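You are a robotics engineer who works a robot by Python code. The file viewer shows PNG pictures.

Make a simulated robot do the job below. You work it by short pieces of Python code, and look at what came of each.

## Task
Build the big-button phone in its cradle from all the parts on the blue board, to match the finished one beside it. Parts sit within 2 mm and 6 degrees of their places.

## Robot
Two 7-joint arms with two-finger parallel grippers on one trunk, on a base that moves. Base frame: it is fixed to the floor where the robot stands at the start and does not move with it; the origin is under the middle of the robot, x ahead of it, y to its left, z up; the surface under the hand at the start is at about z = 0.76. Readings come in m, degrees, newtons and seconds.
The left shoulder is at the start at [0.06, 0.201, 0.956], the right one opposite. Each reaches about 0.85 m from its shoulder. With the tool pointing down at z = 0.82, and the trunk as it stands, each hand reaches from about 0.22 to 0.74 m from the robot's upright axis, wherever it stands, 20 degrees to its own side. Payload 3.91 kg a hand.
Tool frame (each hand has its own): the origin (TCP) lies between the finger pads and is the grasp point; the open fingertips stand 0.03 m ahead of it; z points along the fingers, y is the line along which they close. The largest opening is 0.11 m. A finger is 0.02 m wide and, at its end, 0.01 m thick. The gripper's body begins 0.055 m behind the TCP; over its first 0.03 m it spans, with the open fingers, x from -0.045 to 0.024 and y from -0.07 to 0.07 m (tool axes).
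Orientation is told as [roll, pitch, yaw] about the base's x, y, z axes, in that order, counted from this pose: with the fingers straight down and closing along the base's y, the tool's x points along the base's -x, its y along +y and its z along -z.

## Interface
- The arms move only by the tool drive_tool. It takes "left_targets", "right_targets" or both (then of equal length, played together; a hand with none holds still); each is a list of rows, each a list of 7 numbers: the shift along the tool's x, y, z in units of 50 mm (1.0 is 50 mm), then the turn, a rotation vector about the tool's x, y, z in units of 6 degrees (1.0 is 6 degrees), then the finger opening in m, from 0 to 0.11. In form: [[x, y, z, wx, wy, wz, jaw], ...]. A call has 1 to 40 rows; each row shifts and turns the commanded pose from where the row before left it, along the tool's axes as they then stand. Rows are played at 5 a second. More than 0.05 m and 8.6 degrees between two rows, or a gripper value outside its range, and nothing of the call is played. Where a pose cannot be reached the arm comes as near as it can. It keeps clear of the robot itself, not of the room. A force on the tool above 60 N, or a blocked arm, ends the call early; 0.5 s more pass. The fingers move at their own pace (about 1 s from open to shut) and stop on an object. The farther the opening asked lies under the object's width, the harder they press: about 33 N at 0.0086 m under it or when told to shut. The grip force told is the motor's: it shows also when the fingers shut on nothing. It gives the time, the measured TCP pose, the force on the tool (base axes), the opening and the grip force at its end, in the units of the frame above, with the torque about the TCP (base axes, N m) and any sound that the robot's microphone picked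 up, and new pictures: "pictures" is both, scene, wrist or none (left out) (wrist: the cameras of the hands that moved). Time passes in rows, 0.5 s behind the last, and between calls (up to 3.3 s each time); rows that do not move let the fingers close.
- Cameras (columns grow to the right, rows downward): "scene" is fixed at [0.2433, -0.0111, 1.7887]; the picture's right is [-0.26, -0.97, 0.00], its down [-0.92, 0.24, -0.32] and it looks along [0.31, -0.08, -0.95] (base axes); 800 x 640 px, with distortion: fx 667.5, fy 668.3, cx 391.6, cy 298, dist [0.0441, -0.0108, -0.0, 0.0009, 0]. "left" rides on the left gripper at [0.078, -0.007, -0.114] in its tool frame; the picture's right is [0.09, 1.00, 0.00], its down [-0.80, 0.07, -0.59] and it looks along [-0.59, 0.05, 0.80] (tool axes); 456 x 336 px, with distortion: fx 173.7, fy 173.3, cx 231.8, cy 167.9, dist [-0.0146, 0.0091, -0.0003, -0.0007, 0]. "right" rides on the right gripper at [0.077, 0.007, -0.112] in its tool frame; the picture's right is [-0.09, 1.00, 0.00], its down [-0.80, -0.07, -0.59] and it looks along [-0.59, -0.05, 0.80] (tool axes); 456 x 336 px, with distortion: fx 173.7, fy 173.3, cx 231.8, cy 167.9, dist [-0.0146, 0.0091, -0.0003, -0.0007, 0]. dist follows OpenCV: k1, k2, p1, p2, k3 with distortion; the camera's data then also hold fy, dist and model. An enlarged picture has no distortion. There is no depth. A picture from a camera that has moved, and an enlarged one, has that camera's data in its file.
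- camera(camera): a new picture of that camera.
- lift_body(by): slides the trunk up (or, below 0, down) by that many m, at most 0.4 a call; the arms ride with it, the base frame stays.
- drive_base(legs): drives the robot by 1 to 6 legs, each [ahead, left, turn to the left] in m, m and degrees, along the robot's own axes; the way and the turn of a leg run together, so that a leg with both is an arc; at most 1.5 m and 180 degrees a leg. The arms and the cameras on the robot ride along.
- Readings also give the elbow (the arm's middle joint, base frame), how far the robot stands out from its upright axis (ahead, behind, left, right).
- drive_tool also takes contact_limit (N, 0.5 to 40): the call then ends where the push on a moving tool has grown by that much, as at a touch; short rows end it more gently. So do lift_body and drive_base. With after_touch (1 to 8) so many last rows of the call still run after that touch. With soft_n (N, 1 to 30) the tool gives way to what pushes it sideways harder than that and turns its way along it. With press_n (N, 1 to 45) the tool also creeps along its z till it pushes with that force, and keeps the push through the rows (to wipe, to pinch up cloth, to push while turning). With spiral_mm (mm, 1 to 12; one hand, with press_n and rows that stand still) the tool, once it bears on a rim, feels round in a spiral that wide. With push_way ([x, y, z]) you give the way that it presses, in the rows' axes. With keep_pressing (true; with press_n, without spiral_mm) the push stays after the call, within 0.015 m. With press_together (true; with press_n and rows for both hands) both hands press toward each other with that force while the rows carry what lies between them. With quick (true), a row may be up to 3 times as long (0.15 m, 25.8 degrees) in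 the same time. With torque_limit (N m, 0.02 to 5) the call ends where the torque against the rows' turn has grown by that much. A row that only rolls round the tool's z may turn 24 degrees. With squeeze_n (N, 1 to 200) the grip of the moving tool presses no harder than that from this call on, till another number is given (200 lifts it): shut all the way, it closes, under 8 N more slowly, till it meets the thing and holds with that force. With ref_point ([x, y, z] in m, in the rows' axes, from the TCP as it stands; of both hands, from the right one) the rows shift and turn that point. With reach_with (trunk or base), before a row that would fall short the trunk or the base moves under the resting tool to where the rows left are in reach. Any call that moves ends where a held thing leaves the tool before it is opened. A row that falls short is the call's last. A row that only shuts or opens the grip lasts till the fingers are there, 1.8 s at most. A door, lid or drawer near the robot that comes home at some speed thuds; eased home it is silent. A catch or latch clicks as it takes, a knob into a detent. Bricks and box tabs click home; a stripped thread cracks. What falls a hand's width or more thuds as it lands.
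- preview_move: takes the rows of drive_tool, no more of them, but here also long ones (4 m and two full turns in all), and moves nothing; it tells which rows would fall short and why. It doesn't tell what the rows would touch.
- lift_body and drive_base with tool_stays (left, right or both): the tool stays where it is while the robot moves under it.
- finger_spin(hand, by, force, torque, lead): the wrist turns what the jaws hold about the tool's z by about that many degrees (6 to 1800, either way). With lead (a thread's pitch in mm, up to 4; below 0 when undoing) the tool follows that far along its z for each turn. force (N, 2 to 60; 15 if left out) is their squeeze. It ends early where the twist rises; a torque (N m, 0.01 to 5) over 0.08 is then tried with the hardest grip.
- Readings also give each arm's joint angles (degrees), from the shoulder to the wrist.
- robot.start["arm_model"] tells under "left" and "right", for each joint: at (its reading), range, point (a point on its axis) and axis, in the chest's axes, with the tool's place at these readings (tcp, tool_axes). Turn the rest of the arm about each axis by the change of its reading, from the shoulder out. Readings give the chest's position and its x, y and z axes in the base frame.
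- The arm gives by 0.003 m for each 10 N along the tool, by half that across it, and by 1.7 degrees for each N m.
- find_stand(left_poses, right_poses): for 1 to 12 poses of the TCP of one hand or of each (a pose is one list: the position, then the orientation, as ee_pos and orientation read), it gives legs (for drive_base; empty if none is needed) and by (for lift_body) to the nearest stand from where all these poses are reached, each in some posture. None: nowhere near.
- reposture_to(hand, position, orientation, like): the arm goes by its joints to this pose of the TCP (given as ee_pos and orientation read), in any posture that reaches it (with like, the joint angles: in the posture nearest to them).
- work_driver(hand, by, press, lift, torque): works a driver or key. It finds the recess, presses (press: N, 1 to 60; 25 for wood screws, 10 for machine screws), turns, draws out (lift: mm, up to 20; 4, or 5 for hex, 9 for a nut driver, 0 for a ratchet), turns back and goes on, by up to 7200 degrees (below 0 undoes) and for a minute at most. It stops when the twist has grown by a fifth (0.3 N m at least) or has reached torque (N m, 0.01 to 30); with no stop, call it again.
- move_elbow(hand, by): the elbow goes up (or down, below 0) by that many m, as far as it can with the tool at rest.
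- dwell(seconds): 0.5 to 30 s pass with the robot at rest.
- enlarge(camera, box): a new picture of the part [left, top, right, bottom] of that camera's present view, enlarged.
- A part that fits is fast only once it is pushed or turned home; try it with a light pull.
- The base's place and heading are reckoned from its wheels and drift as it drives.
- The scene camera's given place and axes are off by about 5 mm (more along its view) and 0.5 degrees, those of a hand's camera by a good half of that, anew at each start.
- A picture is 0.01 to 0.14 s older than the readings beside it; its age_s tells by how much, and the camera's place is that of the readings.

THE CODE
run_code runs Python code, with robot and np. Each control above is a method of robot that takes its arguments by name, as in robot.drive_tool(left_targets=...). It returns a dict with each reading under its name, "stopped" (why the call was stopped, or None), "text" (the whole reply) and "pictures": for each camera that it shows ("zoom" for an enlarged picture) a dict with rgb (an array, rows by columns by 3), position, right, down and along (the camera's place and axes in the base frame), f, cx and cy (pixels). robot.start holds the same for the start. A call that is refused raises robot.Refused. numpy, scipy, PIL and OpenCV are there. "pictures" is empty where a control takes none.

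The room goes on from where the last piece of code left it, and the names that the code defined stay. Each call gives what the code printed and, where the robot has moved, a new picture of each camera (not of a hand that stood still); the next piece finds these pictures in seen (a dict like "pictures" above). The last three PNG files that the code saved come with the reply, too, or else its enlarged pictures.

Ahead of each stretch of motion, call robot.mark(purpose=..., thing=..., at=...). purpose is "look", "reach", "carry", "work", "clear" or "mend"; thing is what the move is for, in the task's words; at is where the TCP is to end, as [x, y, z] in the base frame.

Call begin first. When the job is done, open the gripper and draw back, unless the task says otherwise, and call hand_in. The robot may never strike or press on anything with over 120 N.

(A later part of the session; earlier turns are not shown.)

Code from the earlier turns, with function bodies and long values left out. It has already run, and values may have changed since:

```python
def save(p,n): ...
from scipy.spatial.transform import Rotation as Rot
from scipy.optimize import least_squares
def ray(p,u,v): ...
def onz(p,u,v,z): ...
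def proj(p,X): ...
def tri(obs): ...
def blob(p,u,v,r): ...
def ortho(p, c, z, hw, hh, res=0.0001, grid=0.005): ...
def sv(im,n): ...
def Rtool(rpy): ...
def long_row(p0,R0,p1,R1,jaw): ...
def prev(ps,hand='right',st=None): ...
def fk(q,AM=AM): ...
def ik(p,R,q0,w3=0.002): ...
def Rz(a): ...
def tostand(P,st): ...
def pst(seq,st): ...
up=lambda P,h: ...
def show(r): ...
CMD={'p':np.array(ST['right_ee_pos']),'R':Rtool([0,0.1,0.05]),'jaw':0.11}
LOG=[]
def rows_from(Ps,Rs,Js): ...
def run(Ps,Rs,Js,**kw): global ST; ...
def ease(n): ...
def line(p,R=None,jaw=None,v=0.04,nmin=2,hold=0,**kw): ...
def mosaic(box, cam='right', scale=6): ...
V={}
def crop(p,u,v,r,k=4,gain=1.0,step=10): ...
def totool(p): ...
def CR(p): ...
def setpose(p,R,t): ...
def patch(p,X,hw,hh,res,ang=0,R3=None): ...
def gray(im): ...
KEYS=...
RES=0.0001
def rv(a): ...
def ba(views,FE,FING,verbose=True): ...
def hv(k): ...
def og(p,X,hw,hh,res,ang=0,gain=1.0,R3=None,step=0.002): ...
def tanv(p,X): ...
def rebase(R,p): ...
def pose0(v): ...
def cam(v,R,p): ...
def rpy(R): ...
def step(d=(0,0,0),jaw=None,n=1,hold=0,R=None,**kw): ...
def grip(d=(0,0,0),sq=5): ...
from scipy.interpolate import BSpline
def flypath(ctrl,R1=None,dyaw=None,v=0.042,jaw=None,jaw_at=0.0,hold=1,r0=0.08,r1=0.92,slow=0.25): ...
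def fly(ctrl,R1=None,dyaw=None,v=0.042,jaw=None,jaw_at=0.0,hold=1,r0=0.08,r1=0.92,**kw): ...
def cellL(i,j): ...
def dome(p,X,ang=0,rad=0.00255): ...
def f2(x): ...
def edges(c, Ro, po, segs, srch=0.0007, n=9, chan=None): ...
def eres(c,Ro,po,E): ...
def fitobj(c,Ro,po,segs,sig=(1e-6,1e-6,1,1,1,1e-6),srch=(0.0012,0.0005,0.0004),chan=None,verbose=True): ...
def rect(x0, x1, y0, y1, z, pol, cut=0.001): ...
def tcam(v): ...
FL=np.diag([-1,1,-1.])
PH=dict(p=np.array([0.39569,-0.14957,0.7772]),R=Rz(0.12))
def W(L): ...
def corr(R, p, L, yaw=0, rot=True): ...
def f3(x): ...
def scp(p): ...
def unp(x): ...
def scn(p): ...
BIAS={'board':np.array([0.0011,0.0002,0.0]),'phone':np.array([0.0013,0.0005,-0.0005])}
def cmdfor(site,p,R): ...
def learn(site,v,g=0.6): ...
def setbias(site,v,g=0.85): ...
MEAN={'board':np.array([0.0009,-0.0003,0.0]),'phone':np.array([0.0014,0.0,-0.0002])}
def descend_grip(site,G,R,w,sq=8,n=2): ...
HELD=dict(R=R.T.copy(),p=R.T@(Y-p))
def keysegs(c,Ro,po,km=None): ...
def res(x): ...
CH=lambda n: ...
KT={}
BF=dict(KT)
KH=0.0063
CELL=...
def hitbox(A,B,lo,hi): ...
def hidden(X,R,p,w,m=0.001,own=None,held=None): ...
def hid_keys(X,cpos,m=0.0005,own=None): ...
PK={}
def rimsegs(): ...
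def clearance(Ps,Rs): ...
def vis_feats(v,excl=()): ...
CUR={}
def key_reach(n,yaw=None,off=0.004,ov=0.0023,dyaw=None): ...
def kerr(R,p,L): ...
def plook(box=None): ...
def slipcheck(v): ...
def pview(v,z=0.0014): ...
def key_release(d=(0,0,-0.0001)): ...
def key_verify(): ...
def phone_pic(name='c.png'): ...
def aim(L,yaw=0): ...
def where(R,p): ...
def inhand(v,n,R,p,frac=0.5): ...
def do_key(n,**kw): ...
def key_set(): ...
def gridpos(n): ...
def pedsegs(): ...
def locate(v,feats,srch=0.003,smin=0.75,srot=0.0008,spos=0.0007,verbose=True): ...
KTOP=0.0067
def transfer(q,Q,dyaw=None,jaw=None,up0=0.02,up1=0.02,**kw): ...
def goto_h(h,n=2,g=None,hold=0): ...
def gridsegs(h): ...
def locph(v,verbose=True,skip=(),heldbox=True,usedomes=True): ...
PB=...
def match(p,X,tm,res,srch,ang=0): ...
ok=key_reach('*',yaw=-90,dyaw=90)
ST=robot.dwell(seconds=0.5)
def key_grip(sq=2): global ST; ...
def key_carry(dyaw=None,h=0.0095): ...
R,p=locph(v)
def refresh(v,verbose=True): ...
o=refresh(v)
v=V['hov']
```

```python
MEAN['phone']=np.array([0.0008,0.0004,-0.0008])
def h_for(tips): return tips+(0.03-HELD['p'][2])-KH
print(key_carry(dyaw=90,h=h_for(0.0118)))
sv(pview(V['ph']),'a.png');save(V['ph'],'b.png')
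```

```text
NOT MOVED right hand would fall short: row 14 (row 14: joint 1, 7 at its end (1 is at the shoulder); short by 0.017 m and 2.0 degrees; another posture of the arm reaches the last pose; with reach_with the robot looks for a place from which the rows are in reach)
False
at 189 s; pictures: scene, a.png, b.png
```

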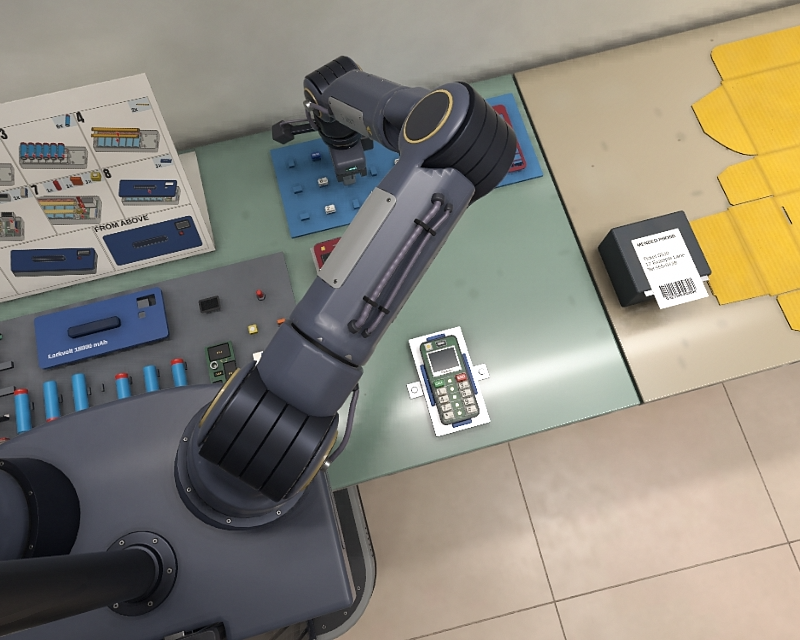

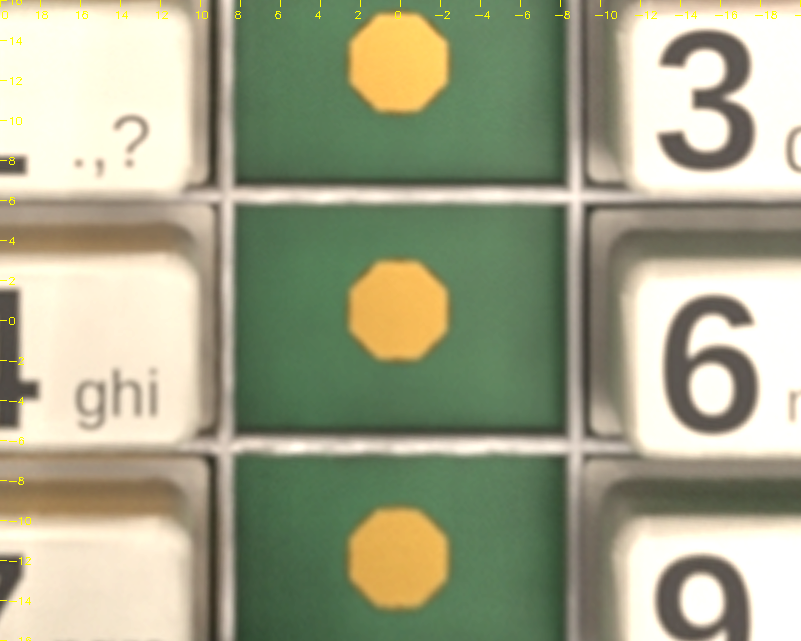

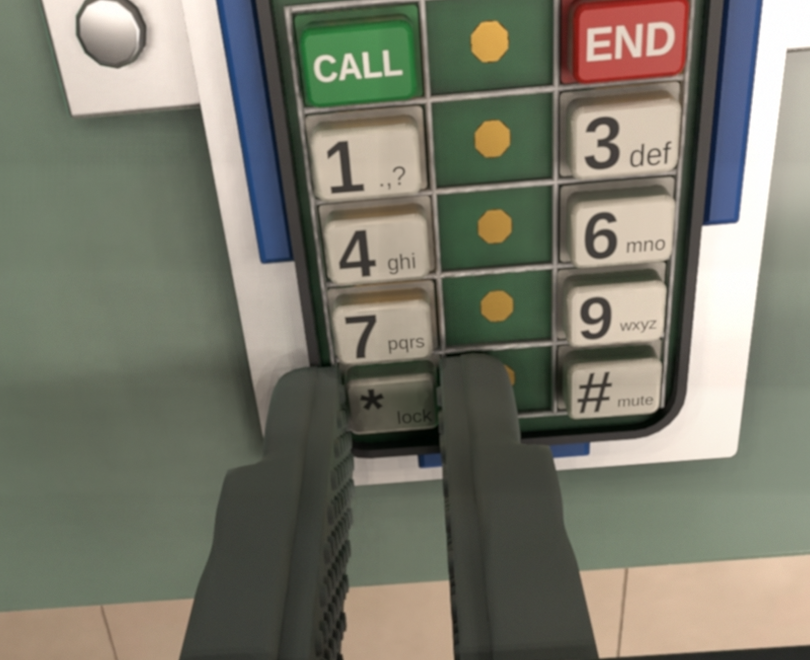

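```python
am=robot.start['arm_model']['right']
try:
    print([ (j['range']) for j in am['joints']])
except Exception as e: print(am)
last=None
for p_,R_,r_ in LOG:
    k=(round(p_[0],1),round(rpy(R_)[2]/30))
    if k!=last: print(p_.round(3),round(rpy(R_)[2]),r_['right_joint angles'],r_['chest position'][2],r_.get('right_elbow'))
    last=k
```

```text
{'at': [-10.87, 6.11, 6.86, 89.76, -19.79, 90.47, 18.66], 'range': [[-129.0, 129.0], [-84.0, 118.0], [-147.0, 147.0], [2.0, 152.0], [-164.0, 164.0], [-115.0, 115.0], [-172.0, 172.0]], 'point': [[0.0588, -0.146, -0.1508], [0.0586, -0.2011, 0.0004], [0.069, -0.2338, 0.0958], [0.0934, -0.3099, 0.3185], [0.188, -0.278, 0.3195], [0.389, -0.2101, 0.3216], [0.3892, -0.2101, 0.2516]], 'axis': [[0.0014, 0.3426, -0.9395], [-0.1891, 0.9226, 0.3362], [0.1031, -0.3219, 0.9412], [-0.3043, 0.8906, 0.3379], [0.9474, 0.3199, 0.01], [-0.3199, 0.9474, -0.0007], [0.0019, -0.0001, -1.0]], 'slides': [False, False, False, False, False, False, False], 'tcp': [0.3894, -0.2101, 0.1166], 'tool_axes': [[-1.0, -0.0001, -0.0019], [-0.0001, 1.0, -0.0001], [0.0019, -0.0001, -1.0]]}
[ 0.745 -0.13   0.96 ] 0 [19.1, 27.8, -8.4, 94.7, -18.4, 50.2, -15.4] 1.1056 [0.5113, -0.0661, 1.3681]
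[ 0.755 -0.253  0.838] 0 [37.1, 48.3, -6.5, 74.2, -14.3, 45.5, -31.9] 1.1056 [0.5621, -0.1379, 1.2614]
[ 0.454 -0.151  0.845] 0 [58.2, 22.4, -12.6, 133.8, -21.8, 5.6, -47.7] 1.1032 [0.43, -0.1243, 1.3619]
[ 0.812 -0.277  0.81 ] 0 [37.0, 60.4, -5.8, 53.3, -12.5, 54.0, -33.1] 1.1035 [0.5941, -0.1379, 1.1988]
[ 0.481 -0.134  0.815] 0 [47.0, 30.7, -18.4, 132.6, -24.0, 0.1, -37.5] 1.106 [0.4795, -0.1326, 1.3357]
[ 0.811 -0.231  0.809] 0 [32.2, 57.7, -7.9, 62.9, -12.5, 48.4, -28.4] 1.1048 [0.6054, -0.1196, 1.2222]
[ 0.48  -0.154  0.816] 0 [53.4, 29.9, -13.7, 129.6, -21.6, 3.3, -42.9] 1.1037 [0.4628, -0.1478, 1.3356]
[ 0.849 -0.086  0.813] 0 [13.5, 57.7, -13.4, 74.1, -11.1, 42.0, -12.2] 1.1051 [0.6388, -0.0414, 1.2539]
[ 0.415 -0.167  0.819] 0 [72.3, 27.0, -7.3, 131.7, -21.1, 1.5, -57.2] 1.1045 [0.4094, -0.158, 1.3379]
[ 0.753 -0.175  0.812] -180 [1.8, 63.2, -56.5, 86.2, 48.2, 43.7, 113.7] 1.1046 [0.6634, 0.0225, 1.2446]
[ 0.415 -0.132  0.819] 0 [62.9, 28.5, -15.7, 137.9, -25.4, -5.9, -49.5] 1.1047 [0.4344, -0.1512, 1.337]
[0.797 0.001 0.812] 0 [5.9, 53.6, -11.3, 92.2, -20.7, 32.0, 4.9] 1.104 [0.6297, -0.009, 1.2846]
[ 0.403 -0.132  0.819] 0 [64.6, 28.7, -17.3, 138.2, -36.1, -6.9, -41.4] 1.1053 [0.4318, -0.155, 1.3341]
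[ 0.749 -0.091  0.812] 90 [34.7, 47.4, 11.3, 97.3, -48.8, 35.8, -77.3] 1.1058 [0.5683, -0.1276, 1.2742]
[ 0.402 -0.168  0.82 ] 0 [77.0, 26.6, -4.9, 131.8, -27.1, 2.2, -53.7] 1.1041 [0.3978, -0.1562, 1.3385]
[ 0.745 -0.132  0.812] 0 [25.0, 47.0, -9.1, 93.2, -20.4, 31.3, -14.1] 1.1049 [0.5864, -0.0926, 1.2859]
[ 0.39  -0.132  0.821] 0 [71.9, 27.2, -12.9, 138.7, -34.1, -6.4, -47.5] 1.105 [0.4087, -0.1565, 1.3383]
[0.745 0.001 0.812] 0 [3.2, 49.6, -16.3, 104.5, -19.2, 23.2, 4.3] 1.1046 [0.6171, -0.0039, 1.3075]
[ 0.39  -0.167  0.82 ] 0 [80.1, 26.7, -4.4, 132.5, -22.5, 0.8, -61.2] 1.1044 [0.3902, -0.1578, 1.3388]
[ 0.853 -0.178  0.812] 90 [35.1, 60.7, 12.1, 60.5, -35.4, 54.1, -100.0] 1.1051 [0.6059, -0.1306, 1.2017]
[ 0.377 -0.167  0.821] 0 [85.3, 26.3, -1.7, 132.6, -18.3, 1.0, -68.3] 1.1041 [0.3747, -0.1604, 1.3399]
[ 0.853 -0.003  0.812] 90 [15.0, 58.3, 3.9, 78.8, -34.7, 43.4, -77.5] 1.1046 [0.638, -0.0475, 1.2452]
[ 0.366 -0.167  0.82 ] 0 [89.2, 26.6, -0.1, 132.5, -16.6, 1.0, -72.6] 1.1041 [0.3643, -0.1631, 1.3392]
[ 0.857 -0.131  0.813] 0 [16.4, 60.1, -16.5, 66.4, -5.5, 46.3, -20.1] 1.1049 [0.6427, -0.0515, 1.2346]
[ 0.378 -0.133  0.822] 180 [98.1, 27.4, 13.2, 138.7, 51.6, -8.7, 40.3] 1.1041 [0.3419, -0.1636, 1.3313]
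[ 0.801 -0.135  0.813] -90 [4.6, 59.5, -39.8, 80.5, 23.9, 40.0, 47.7] 1.1041 [0.6487, 0.0045, 1.2573]
[ 0.367 -0.132  0.82 ] 180 [104.8, 27.8, 17.7, 139.0, 51.5, -10.0, 37.0] 1.1048 [0.3233, -0.1631, 1.3356]
[ 0.801 -0.086  0.813] -90 [44.5, 57.1, 33.6, 85.9, 116.3, -52.5, -71.2] 1.1049 [0.564, -0.1662, 1.2086]
at 189 s; pictures: none, as the robot has not moved
```

```python
AM=robot.start['arm_model']['right']
def fk(q,st=None,full=False):
    st=st or ST;R=np.eye(3);t=np.zeros(3);pts=[]
    for a,pt,ax,qq in zip(AM['at'],AM['point'],AM['axis'],q):
        pt=np.array(pt);pts.append(R@pt+t);Rj=rv(np.array(ax)/np.linalg.norm(ax)*np.radians(qq-a))
        t=R@(pt-Rj@pt)+t;R=R@Rj
    C=np.array([st['chest x'],st['chest y'],st['chest z']]).T if 'chest x' in st else np.eye(3)
    o=np.array(st['chest position'])
    Rt=C@R@np.array(AM['tool_axes']).T;pp=C@(R@np.array(AM['tcp'])+t)+o
    return (Rt,pp,np.array(pts)@C.T+o) if full else (Rt,pp)
print([k for k in ST if 'chest' in k],[ST[k] for k in ST if 'chest' in k])
R_,p_=fk(ST['right_joint angles']);print(p_,rpy(R_),ST['right_ee_pos'])
t,Rg=aim(cellL(*CELL['5'])+[0,0,KH+h_for(0.0118)]);q,Q=cmdfor('phone',t,Rg);print(q,rpy(Q))
p=CMD['p'];u=(q-p)*[1,1,0]
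for dy,h,h2 in[(-0.04,0.08,0.05),(-0.08,0.065,0.05),(-0.12,0.05,0.05),(0,0.125,0.05),(0,0.125,0.125),(0,0.15,0.1)]:
    ctrl=[p+[0,0,0.02],p+u*0.1+[0,dy,h],q-u*0.1+[0,0,h2],q+[0,0,0.02],q]
    for r0,r1 in[(0.06,0.93),(0.03,0.6),(0.35,0.95),(0.6,0.97)]:
        Ps,Rs,Js=flypath(ctrl,Q,90,hold=0,r0=r0,r1=r1)
        print(dy,h,h2,r0,r1,len(Ps),np.round(clearance(Ps,Rs),3),robot.preview_move(right_targets=rows_from(Ps,Rs,Js))['text'][:150])
```

```text
['chest position', 'chest axes'] [[0.3048, 0.2849, 1.1049], [[1.0, 0.0001, -0.002], [-0.0001, 1.0, 0.0008], [0.002, -0.0008, 1.0]]]
[ 0.8019 -0.085   0.8077] [  0.0761  -0.211  -89.7762] [0.8022, -0.0856, 0.8055]
[ 0.3926 -0.1499  0.8198] [-0.1035 -0.1825 -0.2301]
-0.04 0.08 0.05 0.06 0.93 16 [0.034 0.072] right hand would fall short: row 14 (row 14: joint 1, 7 at its end (1 is at the shoulder); short by 0.025 m and 3.0 degrees; another posture of the ar
-0.04 0.08 0.05 0.03 0.6 25 [0.029 0.071] right hand would fall short: row 20 (row 20: joint 1, 7 at its end (1 is at the shoulder); short by 0.022 m and 0.0 degrees; another posture of the ar
-0.04 0.08 0.05 0.35 0.95 24 [0.04  0.071] every row is in reach
-0.04 0.08 0.05 0.6 0.97 38 [0.04  0.071] every row is in reach
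-0.08 0.065 0.05 0.06 0.93 16 [0.051 0.072] right hand would fall short: row 14 (row 14: joint 1, 7 at its end (1 is at the shoulder); short by 0.026 m and 3.0 degrees; another posture of the ar
-0.08 0.065 0.05 0.03 0.6 25 [0.052 0.071] right hand would fall short: row 20 (row 20: joint 1, 7 at its end (1 is at the shoulder); short by 0.023 m and 0.0 degrees; another posture of the ar
-0.08 0.065 0.05 0.35 0.95 24 [0.051 0.071] every row is in reach
-0.08 0.065 0.05 0.6 0.97 38 [0.052 0.071] every row is in reach
-0.12 0.05 0.05 0.06 0.93 16 [0.055 0.072] right hand would fall short: row 14 (row 14: joint 1, 7 at its end (1 is at the shoulder); short by 0.026 m and 3.0 degrees; another posture of the ar
-0.12 0.05 0.05 0.03 0.6 25 [0.055 0.071] right hand would fall short: row 19, 21 (row 19: joint 1, 7 at its end (1 is at the shoulder); short by 0.012 m and 1.0 degrees; another posture of th
-0.12 0.05 0.05 0.35 0.95 24 [0.054 0.071] right hand would fall short: row 21 (row 21: joint 1, 7 at its end (1 is at the shoulder); short by 0.016 m and 4.0 degrees; another posture of the ar
-0.12 0.05 0.05 0.6 0.97 38 [0.054 0.071] every row is in reach
0 0.125 0.05 0.06 0.93 16 [0.012 0.072] right hand would fall short: row 13 (row 13: joint 1, 7 at its end (1 is at the shoulder); short by 0.003 m and 1.0 degrees; another posture of the ar
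0 0.125 0.05 0.03 0.6 25 [0.006 0.071] right hand would fall short: row 20 (row 20: joint 1, 7 at its end (1 is at the shoulder); short by 0.013 m and 1.0 degrees; another posture of the ar
0 0.125 0.05 0.35 0.95 24 [0.017 0.071] every row is in reach
0 0.125 0.05 0.6 0.97 38 [0.016 0.071] every row is in reach
0 0.125 0.125 0.06 0.93 17 [0.027 0.072] right hand would fall short: row 13, 14, 15, 16 (row 13: joint 1, 6, 7 at its end (1 is at the shoulder); short by 0.004 m and 1.0 degrees; another po
0 0.125 0.125 0.03 0.6 25 [0.026 0.071] right hand would fall short: row 18, 19, 20, 21, 22, 24 (row 18: joint 1, 7 at its end (1 is at the shoulder); short by 0.004 m and 0.0 degrees; anoth
0 0.125 0.125 0.35 0.95 24 [0.021 0.071] right hand would fall short: row 19 (row 19: joint 1, 7 at its end (1 is at the shoulder); short by 0.018 m and 5.0 degrees; another posture of the ar
0 0.125 0.125 0.6 0.97 38 [0.021 0.071] right hand would fall short: row 33 (row 33: joint 1, 7 at its end (1 is at the shoulder); short by 0.005 m and 3.0 degrees; another posture of the ar
0 0.15 0.1 0.06 0.93 17 [0.033 0.071] right hand would fall short: row 13, 14 (row 13: joint 1, 7 at its end (1 is at the shoulder); short by 0.008 m and 2.0 degrees; another posture of th
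0 0.15 0.1 0.03 0.6 25 [0.032 0.071] right hand would fall short: row 19, 20, 21, 22, 23 (row 19: joint 1, 7 at its end (1 is at the shoulder); short by 0.025 m and 0.0 degrees; another p
0 0.15 0.1 0.35 0.95 24 [0.029 0.071] right hand would fall short: row 20 (row 20: joint 1, 7 at its end (1 is at the shoulder); short by 0.024 m and 7.0 degrees; another posture of the ar
0 0.15 0.1 0.6 0.97 38 [0.028 0.071] right hand would fall short: row 34 (row 34: joint 1, 7 at its end (1 is at the shoulder); short by 0.008 m and 4.0 degrees; another posture of the ar
at 189 s; pictures: scene
```

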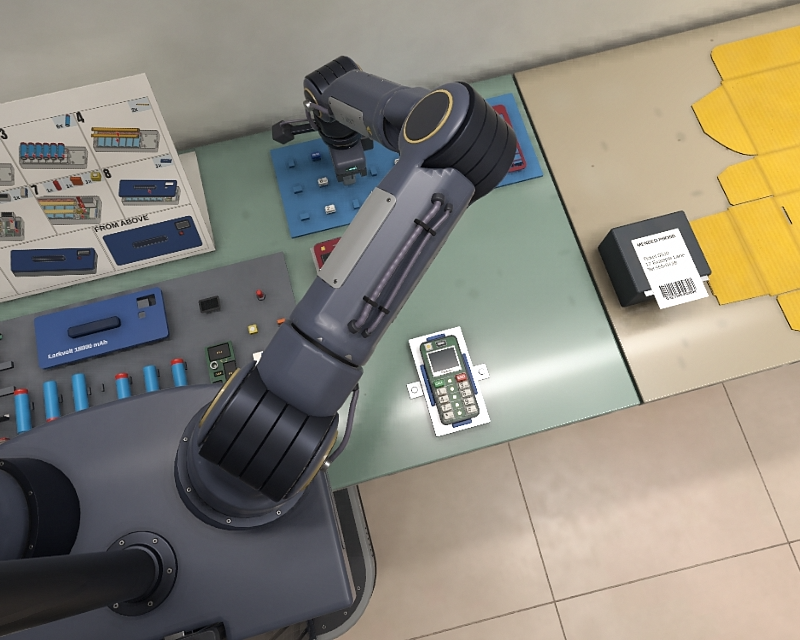

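```python
robot.mark(purpose='carry',thing='the 5 key',at=(t-[0,0,h_for(0.0118)]).tolist())
p=CMD['p'];m=np.array([0.45,-0.175,0.872])
ctrl=[p+[0,0,0.02],p+u*0.1+[0,-0.07,0.07],m+[0.07,-0.01,0.003],m]
Ps,Rs,Js=flypath(ctrl,Rtool([0,0,-70]),20,hold=0,r0=0.3,r1=0.98)
txt=robot.preview_move(right_targets=rows_from(Ps,Rs,Js))['text'];print(len(Ps),clearance(Ps,Rs),txt)
if 'every row' in txt and clearance(Ps,Rs)[0]>0.025: run(Ps,Rs,Js)
def ik(p_,R_,q0,w=0.02):
    def res(qq):
        R,pp=fk(qq);return np.r_[(pp-p_)*1000,np.degrees(Rot.from_matrix(R@R_.T).as_rotvec())*3,(qq-q0)*w]
    return least_squares(res,np.array(q0,float)).x
q0=np.array(ST['right_joint angles']);e=np.array([q[0]+0.003,q[1],0.862]);q1=ik(e,Q,np.array([72,22,-8,132,-25,3,-55.]));print(q1.round(1))
for s in np.linspace(0,1,11):
    R_,p_=fk(q0+(q1-q0)*s);print(round(s,1),p_.round(3),rpy(R_).round(0),np.round(clearance([p_,p_],[R_,R_]),3))
```

```text
13 (np.float64(0.052237348901205474), np.float64(0.07175569128446968)) every row is in reach
t 192.3 stop None cmd [ 0.45  -0.175  0.872] meas-cmd mm [-0.5 -1.4 -0.9] ori [0.2, 0.0, -69.7] F [-0.1, -0.4, -0.1] w 0.0145 3.7 q [107.5, 21.2, 42.0, 130.4, 121.9, -24.6, -128.2] trunk 1.1045
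["right joints allow a turn about the tool's z of: [330.0, -50.0]"]
[ 81.6  16.5  -0.4 137.3 -22.4   6.7 -59.9]
0.0 [ 0.45  -0.175  0.873] [  0.  -0. -70.] [0.107 0.41 ]
0.1 [ 0.444 -0.193  0.87 ] [ -3.  -5. -64.] [0.124 0.414]
0.2 [ 0.443 -0.205  0.869] [ -5.  -9. -57.] [0.136 0.415]
0.3 [ 0.445 -0.212  0.869] [ -6. -12. -50.] [0.142 0.416]
0.4 [ 0.447 -0.214  0.869] [ -7. -13. -42.] [0.141 0.416]
0.5 [ 0.449 -0.209  0.868] [ -7. -14. -35.] [0.137 0.419]
0.6 [ 0.447 -0.2    0.866] [ -6. -13. -27.] [0.129 0.425]
0.7 [ 0.442 -0.188  0.864] [ -5. -11. -20.] [0.12  0.435]
0.8 [ 0.432 -0.174  0.863] [ -4.  -8. -13.] [0.112 0.45 ]
0.9 [ 0.416 -0.161  0.862] [-2. -5. -7.] [0.115 0.469]
1.0 [ 0.396 -0.15   0.862] [-0. -0. -0.] [0.13  0.492]
at 192 s; pictures: scene, right
```

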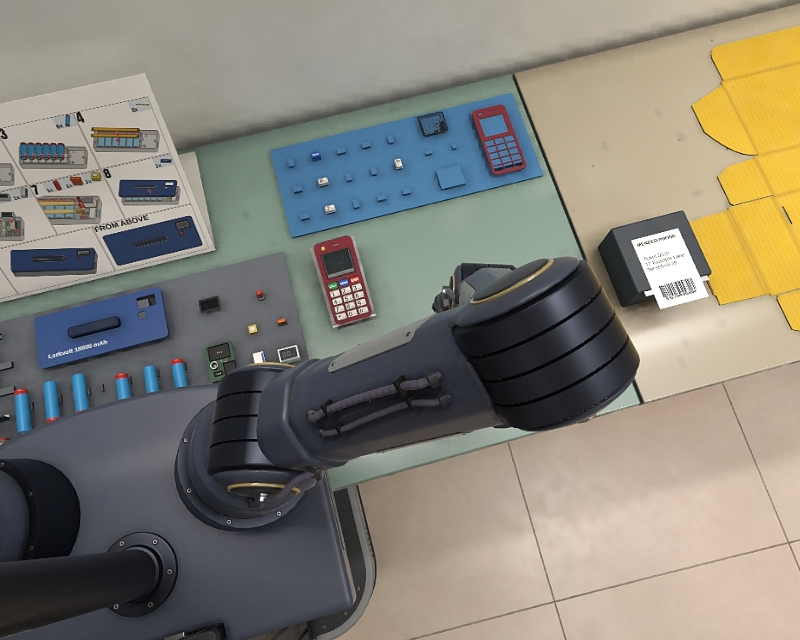

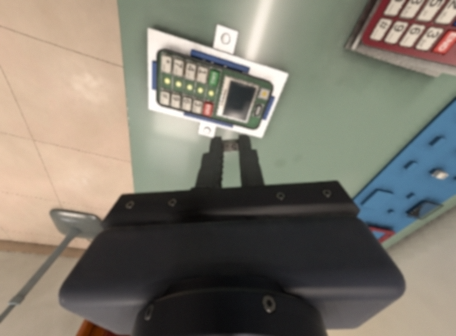

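```python
ST=robot.reposture_to(hand='right',position=e.tolist(),orientation=rpy(Q).tolist(),like=[76,18,-6,136,-25,6,-55])
print(ST['text'])
CMD['p']=e.copy();CMD['R']=Q.copy()
ok=ST['stopped'] is None and np.abs(np.array(ST['right_ee_pos'])-e).max()<0.004 and ST['right_width']>0.013
if ok:
    line(q+[0,0,0.001],R=Q,v=0.03)
    v=plook();slipcheck(v);sv(pview(v),'a.png');save(v,'b.png')
```

```text
Traceback (most recent call last):
  File "code102", line 1, in <module>
    ST=robot.reposture_to(hand='right',position=e.tolist(),orientation=rpy(Q).tolist(),like=[76,18,-6,136,-25,6,-55])
Refused: it found no way there; nothing moved
at 192 s; pictures: scene
```

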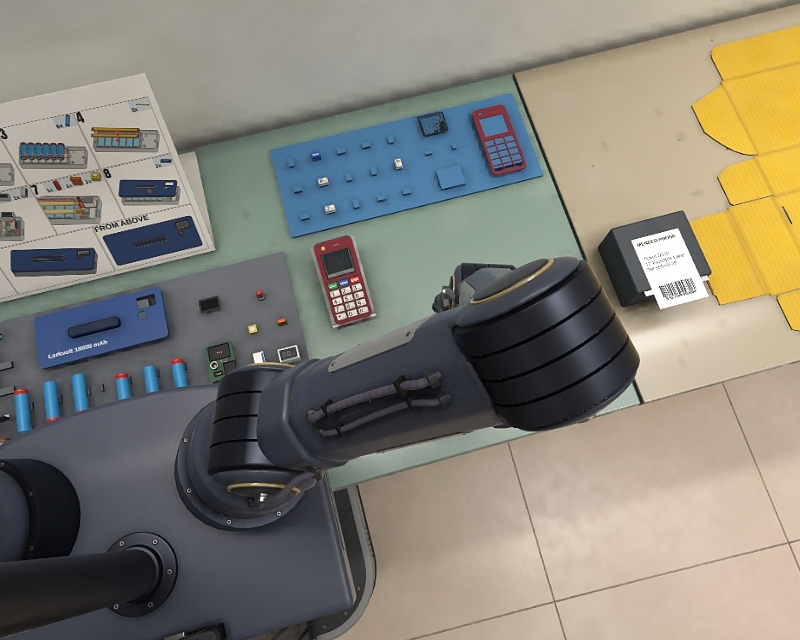

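```python
done=False
for e in ([0.396,-0.15,0.862],[0.396,-0.155,0.85],[0.41,-0.16,0.86],[0.43,-0.17,0.86],[0.45,-0.175,0.865]):
    e=np.array(e);lk=ik(e,Q,np.array([68,22,-10,132,-25,3,-52.]))
    cl=min(clearance([fk(q0+(lk-q0)*s)[1]]*2,[fk(q0+(lk-q0)*s)[0]]*2)[0] for s in np.linspace(0,1,11))
    try:
        r=robot.reposture_to(hand='right',position=[float(x) for x in e],orientation=[float(round(x,2)) for x in rpy(Q)],like=[float(round(x,1)) for x in lk]);done=True;break
    except robot.Refused as ex: print(e,lk.round(0),round(cl,3),ex)
if done:
    ST=r;print(e,lk.round(0),ST['text']);CMD['p']=e.copy();CMD['R']=Q.copy()
```

```text
[ 0.396 -0.15   0.862] [ 82.  17.  -0. 137. -23.   7. -60.] 0.107 it found no way there; nothing moved
[ 0.396 -0.155  0.85 ] [ 81.  20.  -2. 136. -25.   5. -58.] 0.107 it found no way there; nothing moved
[ 0.41 -0.16  0.86] [ 77.  18.  -2. 135. -22.   8. -58.] 0.107 it found no way there; nothing moved
[ 0.43 -0.17  0.86] [ 72.  18.  -4. 132. -21.  11. -55.] 0.101 it found no way there; nothing moved
[ 0.45  -0.175  0.865] [ 66.  18.  -5. 130. -21.  13. -51.] 0.096 it found no way there; nothing moved
at 192 s; pictures: scene
```

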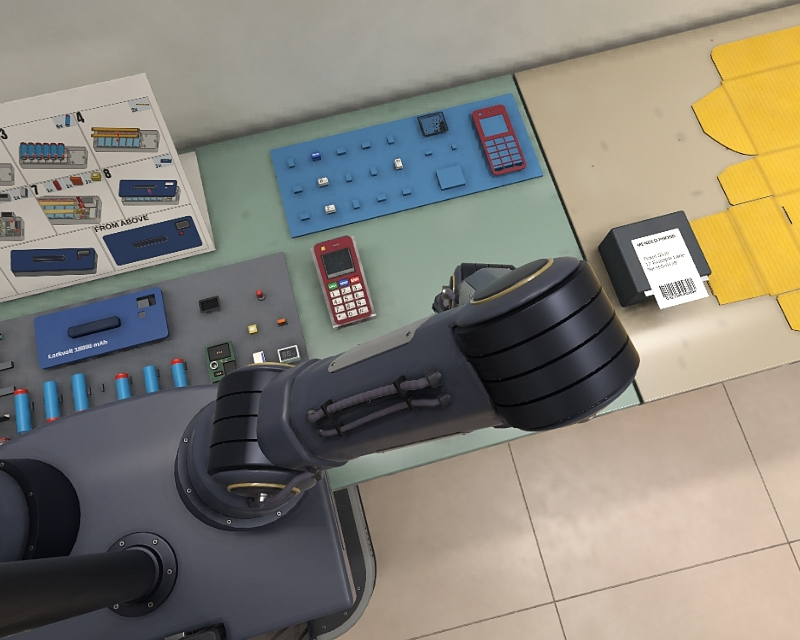

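```python
LIM=np.array(AM['range'])
def jac(q):
    R,p=fk(q);J=np.zeros((6,7))
    for i in range(7):
        d=np.zeros(7);d[i]=0.01;R2,p2=fk(q+d);J[:3,i]=(p2-p)/np.radians(0.01);J[3:,i]=Rot.from_matrix(R2@R.T).as_rotvec()/np.radians(0.01)
    return R,p,J
QN=np.array(AM['at'])
def sim(q,Ps,Rs,k=0.0,w=np.ones(7),sub=4,p0=None,R0=None,qn=QN):
    q=np.array(q,float);R0,p0=fk(q);out=[]
    for P,R in zip(Ps,Rs):
        r_=Rot.from_matrix(R@R0.T).as_rotvec()
        for s in np.arange(1,sub+1)/sub:
            for it in range(2):
                Rc,pc,J=jac(q);e_=np.r_[p0+(P-p0)*s-pc,Rot.from_matrix(rv(r_*s)@R0@Rc.T).as_rotvec()]
                Jw=J/w;Ji=(Jw.T@np.linalg.inv(Jw@Jw.T+1e-6*np.eye(6)))/w[:,None]
                q=q+np.degrees(Ji@e_)+((np.eye(7)-Ji@J)@(qn-q)*k/sub if it==0 else 0)
        out.append(q.copy());p0,R0=P,R
    return np.array(out)
LAST=(Ps,Rs)
for k in(0,0.02,0.05,0.1,0.3):
    print(k,sim([44.5,58,33.1,85.6,115.6,-51.6,-70.8],*LAST,k=k,sub=3)[-1].round(0))
print(ST['right_joint angles'])
```

```text
0 [ 107.   21.   42.  130.  122.  -25. -128.]
0.02 [ 106.   21.   40.  130.  123.  -24. -128.]
0.05 [ 105.   21.   39.  130.  124.  -24. -129.]
0.1 [ 104.   20.   38.  130.  124.  -23. -130.]
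0.3 [ 105.   21.   39.  130.  124.  -24. -129.]
[107.5, 21.2, 42.0, 130.4, 121.9, -24.6, -128.2]
at 192 s; pictures: none, as the robot has not moved
```

```python
import time
def fkj(q):
    R=np.eye(3);t=np.zeros(3);pts=[];axs=[]
    for a,pt,ax,qq in zip(AM['at'],PT,AX,q):
        pts.append(R@pt+t);axs.append(R@ax);th=np.radians(qq-a);K=np.array([[0,-ax[2],ax[1]],[ax[2],0,-ax[0]],[-ax[1],ax[0],0]])
        Rj=np.eye(3)+np.sin(th)*K+(1-np.cos(th))*K@K;t=R@(pt-Rj@pt)+t;R=R@Rj
    pp=R@TC+t;axs=np.array(axs);J=np.r_[np.cross(axs,pp-np.array(pts)).T,axs.T]
    return R@TA,pp+np.array(ST['chest position']),J
PT=np.array(AM['point']);AX=np.array(AM['axis']);AX/=np.linalg.norm(AX,axis=1)[:,None];TC=np.array(AM['tcp']);TA=np.array(AM['tool_axes']).T
jac=fkj
n=14;p=CMD['p'];goal=q+[0,0,0.001]
def tpath(x):
    s=ease(n);C=BSpline(np.r_[np.zeros(4),np.ones(4)],np.array([p,p+(goal-p)*[0.5,0.5,0.1],goal+[0,0,0.04],goal]),3)(s)
    u=np.clip(np.arange(1,n+1)/(n-2),0,1);B=np.array([np.sin(k*np.pi*u) for k in(1,2)]).T*np.sin(np.pi*u)[:,None]**0.5
    tl=B@x[:4].reshape(2,2);ue=u*u*(3-2*u)*0.4+0.6*u
    rest=Rot.from_matrix(Q@(Rz(70)@CMD['R']).T).as_rotvec()
    return list(C),[rv(np.radians([a,b,0]))@rv(rest*k)@Rz(70*k)@CMD['R'] for (a,b),k in zip(tl,ue)]
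q0=np.array(ST['right_joint angles']);t0=time.time();res_=[]
for ax in(-24,-16,-8):
    for ay in(-16,-8,0,8):
        for bx,by in((0,0),(0,-8),(0,8),(-8,0),(8,0)):
            x=np.array([ax,ay,bx,by],float);S=sim(q0,*tpath(x),sub=2);res_.append((x,S))
print(time.time()-t0)
for x,S in sorted(res_,key=lambda r:abs(r[1][-1,4]+25))[:14]: print(x,S[-1].round(0),'max step',np.abs(np.diff(S,axis=0)).max().round(0),'ext',S[:,0].max().round(),S[:,6].min().round())
```

```text
4.450438022613525
[-16. -16.  -8.   0.] [ 79.  27.  -5. 135.   2.  -2. -84.] max step 48.0 ext 132.0 -120.0
[ -8. -16.  -8.   0.] [ 79.  27.  -5. 135.   2.  -2. -85.] max step 39.0 ext 133.0 -124.0
[-24. -16.  -8.   0.] [ 79.  27.  -5. 135.   4.  -2. -87.] max step 56.0 ext 126.0 -116.0
[-24. -16.   0.   8.] [ 79.  27.  -5. 135.   9.  -2. -91.] max step 33.0 ext 135.0 -122.0
[-24.  -8.   0.   8.] [ 80.  27.  -4. 135.  14.  -2. -97.] max step 24.0 ext 122.0 -121.0
[-16. -16.   0.   8.] [ 80.  27.  -4. 135.  16.  -2. -99.] max step 29.0 ext 142.0 -126.0
[-24.  -8.  -8.   0.] [  80.   27.   -4.  135.   18.   -2. -101.] max step 46.0 ext 110.0 -115.0
[-16.  -8.  -8.   0.] [  80.   27.   -4.  135.   18.   -2. -101.] max step 37.0 ext 114.0 -119.0
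[-16.  -8.   0.   8.] [  80.   27.   -3.  135.   22.   -2. -105.] max step 21.0 ext 130.0 -125.0
[-8. -8. -8.  0.] [  80.   27.   -3.  135.   23.   -2. -106.] max step 30.0 ext 113.0 -123.0
[-24.   0.   0.   8.] [  80.   27.   -3.  135.   23.   -2. -106.] max step 17.0 ext 111.0 -120.0
[-24. -16.   0.   0.] [  81.   27.   -3.  135.   27.   -2. -110.] max step 39.0 ext 132.0 -124.0
[-24.  -8.   0.   0.] [  81.   27.   -2.  135.   32.   -3. -115.] max step 35.0 ext 115.0 -123.0
[-16. -16.   0.   0.] [  81.   27.   -2.  135.   33.   -3. -116.] max step 49.0 ext 138.0 -128.0
at 192 s; pictures: none, as the robot has not moved
```

```python
def after(qq):
    Pa=[goal+[0,0,0.03],goal+[0.1,-0.02,0.07],[0.7,-0.15,0.88],[0.85,-0.043,0.83]]
    return sim(qq,[np.array(a) for a in Pa],[Q]*4,sub=8)[-1]
res_=[]
for ax in(-20,-15,-10,-5,0):
    for ay in(-8,-4,0):
        for bx,by in((0,0),(0,5),(-5,0),(-4,4)):
            x=np.array([ax,ay,bx,by],float);S=sim(q0,*tpath(x),sub=2);res_.append((x,S,after(S[-1])))
for x,S,A in res_:
    st=np.abs(np.diff(np.r_[[q0],S],axis=0)).max()
    if A[5]>0 and st<24 and S[:,0].max()<122: print(x,S[-1].round(0),'step',st.round(0),'ext',S[:,0].max().round(),S[:,6].min().round(),A.round(0))
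```

```text
[-20.  -4.   0.   5.] [  81.   27.   -3.  135.   28.   -2. -111.] step 21.0 ext 115.0 -123.0 [ -8.  64. -44.  77.  28.  44. -32.]
[-20.   0.   0.   5.] [  81.   27.   -2.  135.   34.   -3. -117.] step 18.0 ext 109.0 -123.0 [-10.  66. -47.  77.  32.  45. -35.]
[-20.   0.  -4.   4.] [  81.   27.   -2.  135.   33.   -3. -116.] step 22.0 ext 105.0 -120.0 [ -9.  66. -46.  77.  31.  45. -34.]
[-15.  -4.   0.   0.] [  83.   27.   -0.  135.   46.   -3. -129.] step 23.0 ext 112.0 -129.0 [-12.  68. -52.  77.  39.  47. -39.]
[-15.  -4.   0.   5.] [  81.   27.   -2.  135.   34.   -3. -117.] step 18.0 ext 118.0 -125.0 [-10.  66. -47.  77.  32.  45. -35.]
[-15.  -4.  -4.   4.] [  81.   27.   -3.  135.   29.   -2. -112.] step 21.0 ext 112.0 -122.0 [ -9.  65. -44.  77.  29.  45. -33.]
[-15.   0.   0.   0.] [  85.   27.    2.  135.   55.   -4. -138.] step 18.0 ext 105.0 -139.0 [-13.  70. -55.  77.  43.  49. -41.]
[-15.   0.   0.   5.] [  82.   27.   -1.  135.   42.   -3. -125.] step 14.0 ext 112.0 -125.0 [-11.  68. -51.  77.  37.  47. -37.]
[-15.   0.  -5.   0.] [  85.   27.    2.  135.   54.   -4. -137.] step 23.0 ext 104.0 -138.0 [-13.  70. -55.  77.  43.  49. -41.]
[-15.   0.  -4.   4.] [  82.   27.   -1.  135.   41.   -3. -124.] step 17.0 ext 105.0 -124.0 [-11.  67. -50.  77.  36.  47. -37.]
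[-10.  -8.  -4.   4.] [  81.   27.   -3.  135.   28.   -2. -111.] step 20.0 ext 120.0 -125.0 [ -8.  64. -44.  77.  28.  44. -32.]
[-10.  -4.   0.   0.] [  86.   27.    3.  135.   58.   -4. -142.] step 18.0 ext 111.0 -143.0 [-14.  70. -56.  77.  44.  49. -41.]
[-10.  -4.   0.   5.] [  83.   27.   -0.  135.   46.   -3. -130.] step 16.0 ext 119.0 -130.0 [-12.  68. -52.  77.  39.  48. -39.]
[-10.  -4.  -5.   0.] [  83.   27.    0.  135.   48.   -3. -131.] step 24.0 ext 106.0 -131.0 [-12.  69. -53.  77.  40.  48. -39.]
[-10.  -4.  -4.   4.] [  82.   27.   -1.  135.   41.   -3. -124.] step 16.0 ext 110.0 -124.0 [-11.  67. -50.  77.  36.  47. -37.]
[-10.   0.   0.   0.] [  91.   27.    9.  135.   70.   -6. -154.] step 13.0 ext 106.0 -158.0 [-15.  72. -59.  77.  48.  51. -43.]
[-10.   0.   0.   5.] [  85.   27.    2.  135.   56.   -4. -140.] step 13.0 ext 113.0 -140.0 [-13.  70. -56.  77.  43.  49. -41.]
[-10.   0.  -4.   4.] [  86.   27.    3.  135.   60.   -4. -144.] step 13.0 ext 104.0 -145.0 [-14.  71. -57.  77.  45.  50. -42.]
[-5. -8. -5.  0.] [  83.   27.   -1.  135.   43.   -3. -126.] step 18.0 ext 109.0 -127.0 [-12.  68. -51.  77.  37.  47. -38.]
[-5. -8. -4.  4.] [  84.   27.    2.  135.   54.   -4. -137.] step 13.0 ext 108.0 -138.0 [-13.  70. -55.  77.  42.  49. -40.]
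at 192 s; pictures: none, as the robot has not moved
```

```python
n=17;Ps,Rs=tpath(np.array([-15,-4,0,5.]));Js=[CMD['jaw']]*n
rows=np.array(rows_from(Ps,Rs,Js));print(np.linalg.norm(rows[:,3:6],axis=1).max()*6,sim(q0,Ps,Rs)[-1].round(0))
for P,R in list(zip(Ps,Rs))[-8:]: print(((P+R@np.array([0,0,0.034]))[2]-PH['p'][2]).round(4),rpy(R).round(1))
txt=robot.preview_move(right_targets=rows.tolist())['text'];print(txt)
if 'every row' in txt and np.linalg.norm(rows[:,3:6],axis=1).max()*6<8.55:
    run(Ps,Rs,Js);v=plook();slipcheck(v);sv(pview(v),'a.png');save(v,'b.png')
```

```text
5.7603763497070055 [  82.   27.   -2.  135.   36.   -3. -119.]
0.0415 [ -8.7 -11.3 -20.5]
0.0351 [ -7.4  -9.4 -15.7]
0.0284 [ -5.6  -6.8 -11.2]
0.0224 [-3.5 -4.  -7. ]
0.0175 [-1.4 -1.6 -3.4]
0.0139 [-0.1 -0.2 -0.2]
0.0115 [-0.1 -0.2 -0.2]
0.0096 [-0.1 -0.2 -0.2]
every row is in reach
t 196.0 stop None cmd [ 0.3926 -0.1499  0.8208] meas-cmd mm [-0.9 -1.  -2.6] ori [0.0, 0.0, -0.3] F [0.7, -0.2, -0.1] w 0.0145 3.4 q [80.6, 26.7, -3.1, 135.2, 23.4, -2.0, -106.4] trunk 1.1043
["right joints allow a turn about the tool's z of: [340.0, -170.0]"]
 locph pts 5 rms 0.95 edges 42 med 0.22 sd [0.06 0.04 0.14] rpy [ 0.02  0.01 -0.61] vs readings [-0.17  0.85  0.98] -0.36 vs cmd [-0.49 -0.15 -1.76] bad [('#', [1.1, -2.5]), ('*', [-0.3, -1.1])]
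 >> key off by x -1.42 y -0.50, underside 8.70 mm, rpy [ 0.14  0.29 -0.46] tips 11.83
 slip [0.08 0.01 0.  ] 0.95
at 196 s; pictures: scene, right, a.png, b.png
```

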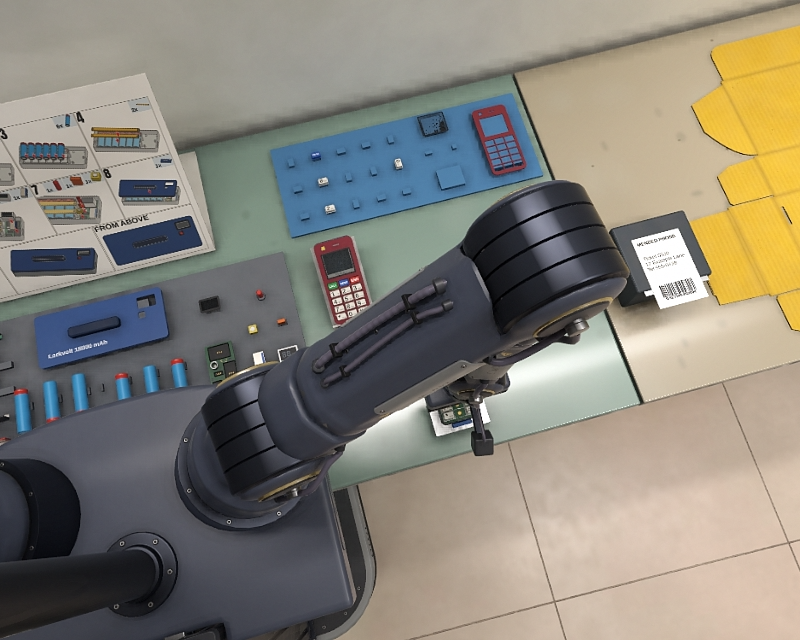

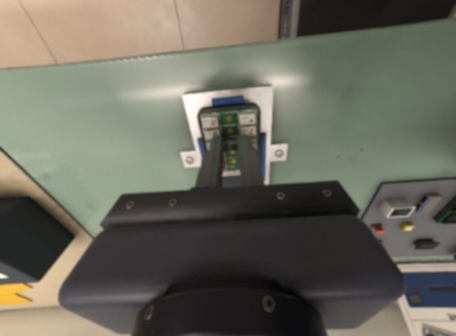

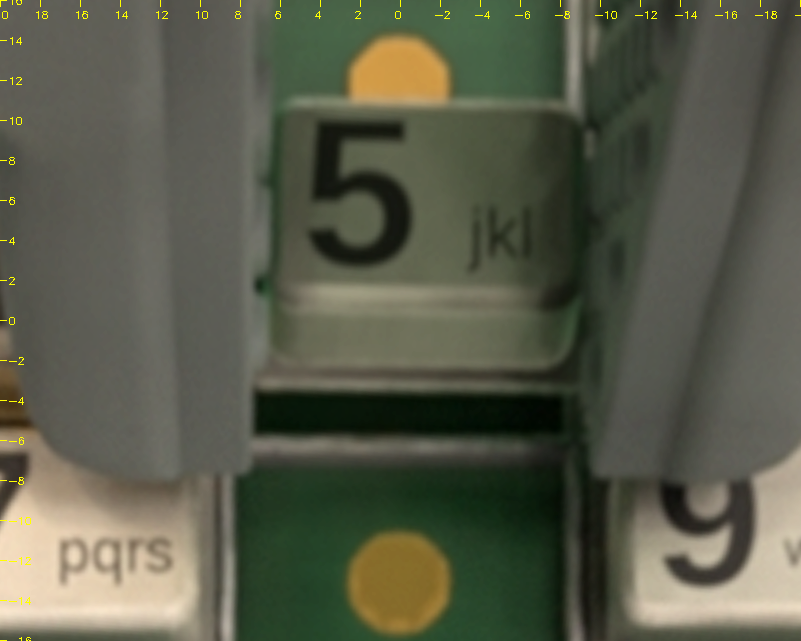

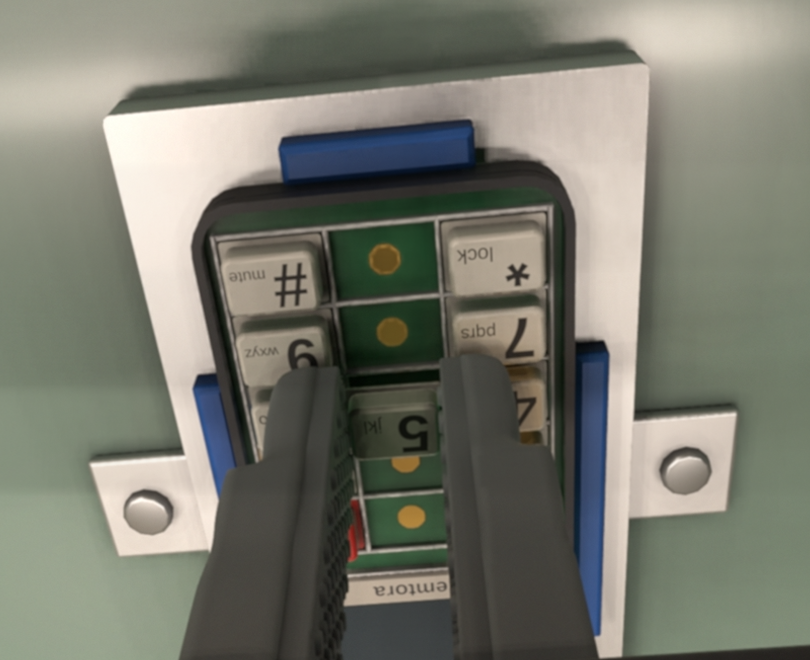

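```python
o=refresh(v)
for n_ in ('#',): PK[n_]['L']=o[n_]
def goto_t(tips,n=2,g=(0.6,0.6,0.7)):
    e=V['ph']['T'][1]-V['ph']['cmdp'];BIAS['phone']=MEAN['phone']+np.array(g)*(e-MEAN['phone'])
    t,Rg=aim(cellL(*CELL[CUR['n']])+[0,0,KH+h_for(tips)]);q,Q=cmdfor('phone',t,Rg)
    return step(q-CMD['p'],R=Q,n=n)
goto_t(0.0080);v=plook();slipcheck(v);sv(pview(v),'a.png')
```

```text
locph pts 3 rms 0.15 edges 42 med 0.21 sd [0.06 0.04 0.14] rpy [ 0.02  0.01 -0.61] vs readings [-0.17  0.85  0.99] -0.36 vs cmd [-0.48 -0.15 -1.75] bad []
{'#': [0.25, -0.19], '*': [0.27, -0.02]}
t 196.7 stop None cmd [ 0.3934 -0.1495  0.8167] meas-cmd mm [ 1.2 -0.3 -1.2] ori [0.1, 0.0, -0.3] F [-0.7, 0.5, 0.4] w 0.0145 3.6 q [80.8, 27.7, -2.5, 135.1, 23.4, -2.9, -106.1] trunk 1.1043
["right joints allow a turn about the tool's z of: [340.0, -170.0]"]
 locph pts 5 rms 0.37 edges 39 med 0.18 sd [0.06 0.04 0.13] rpy [ 0.11 -0.06 -0.62] vs readings [ 0.11  0.4  -0.05] -0.37 vs cmd [ 0.95  0.27 -1.75] bad [('*', [-0.2, -1.1])]
 >> key off by x 0.81 y 0.29, underside 4.57 mm, rpy [ 0.23  0.23 -0.47] tips 7.70
 slip [ 0.07  0.01 -0.  ] 0.95
at 197 s; pictures: scene, right, a.png
```

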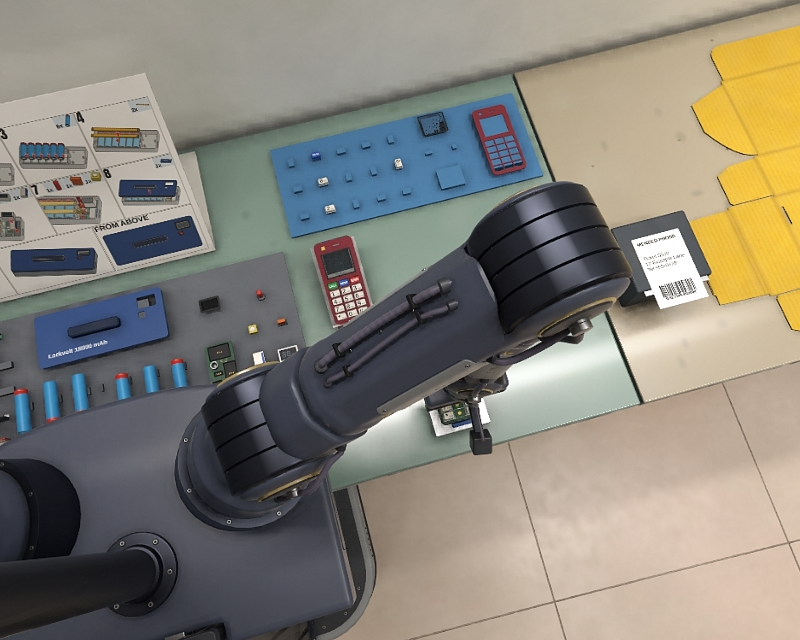

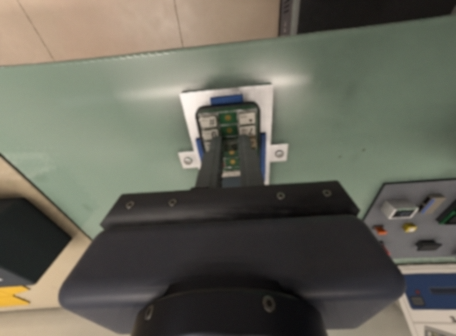

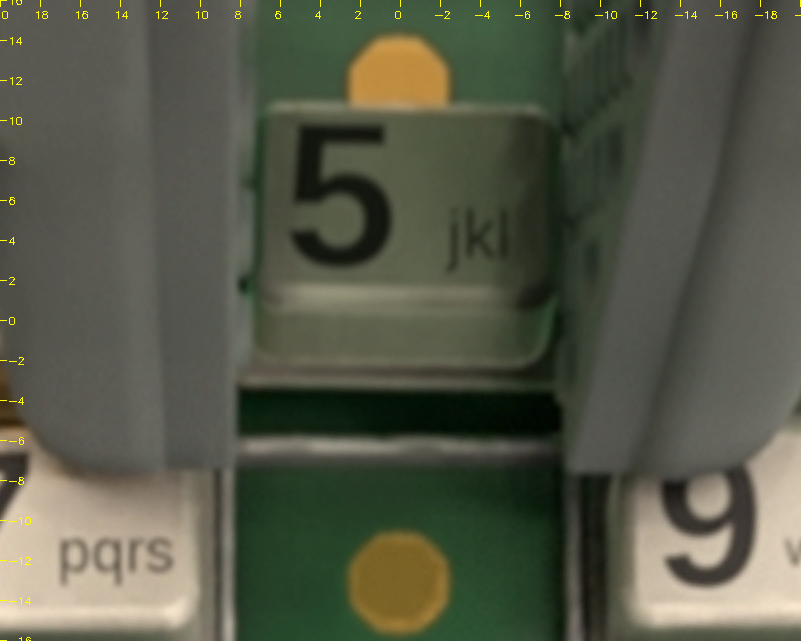

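```python
step([-0.0006,-0.0002,0.0]);v=plook()
```

```text
t 197.1 stop None cmd [ 0.3928 -0.1497  0.8167] meas-cmd mm [ 0.6 -0.5 -0.3] ori [0.0, 0.0, -0.3] F [1.0, -0.2, 0.2] w 0.0145 3.3 q [81.1, 27.6, -2.3, 135.1, 23.3, -2.8, -106.2] trunk 1.1043
["right joints allow a turn about the tool's z of: [340.0, -170.0]"]
 locph pts 5 rms 0.37 edges 40 med 0.19 sd [0.06 0.04 0.13] rpy [ 0.01 -0.05 -0.63] vs readings [ 0.05  0.69 -0.51] -0.36 vs cmd [ 0.37  0.29 -1.42] bad [('*', [-0.3, -1.1])]
 >> key off by x -0.37 y 0.07, underside 4.91 mm, rpy [ 0.13  0.23 -0.48] tips 8.03
at 197 s; pictures: scene, 1103_zoom.png, 1104_zoom.png, 1105_zoom.png
```

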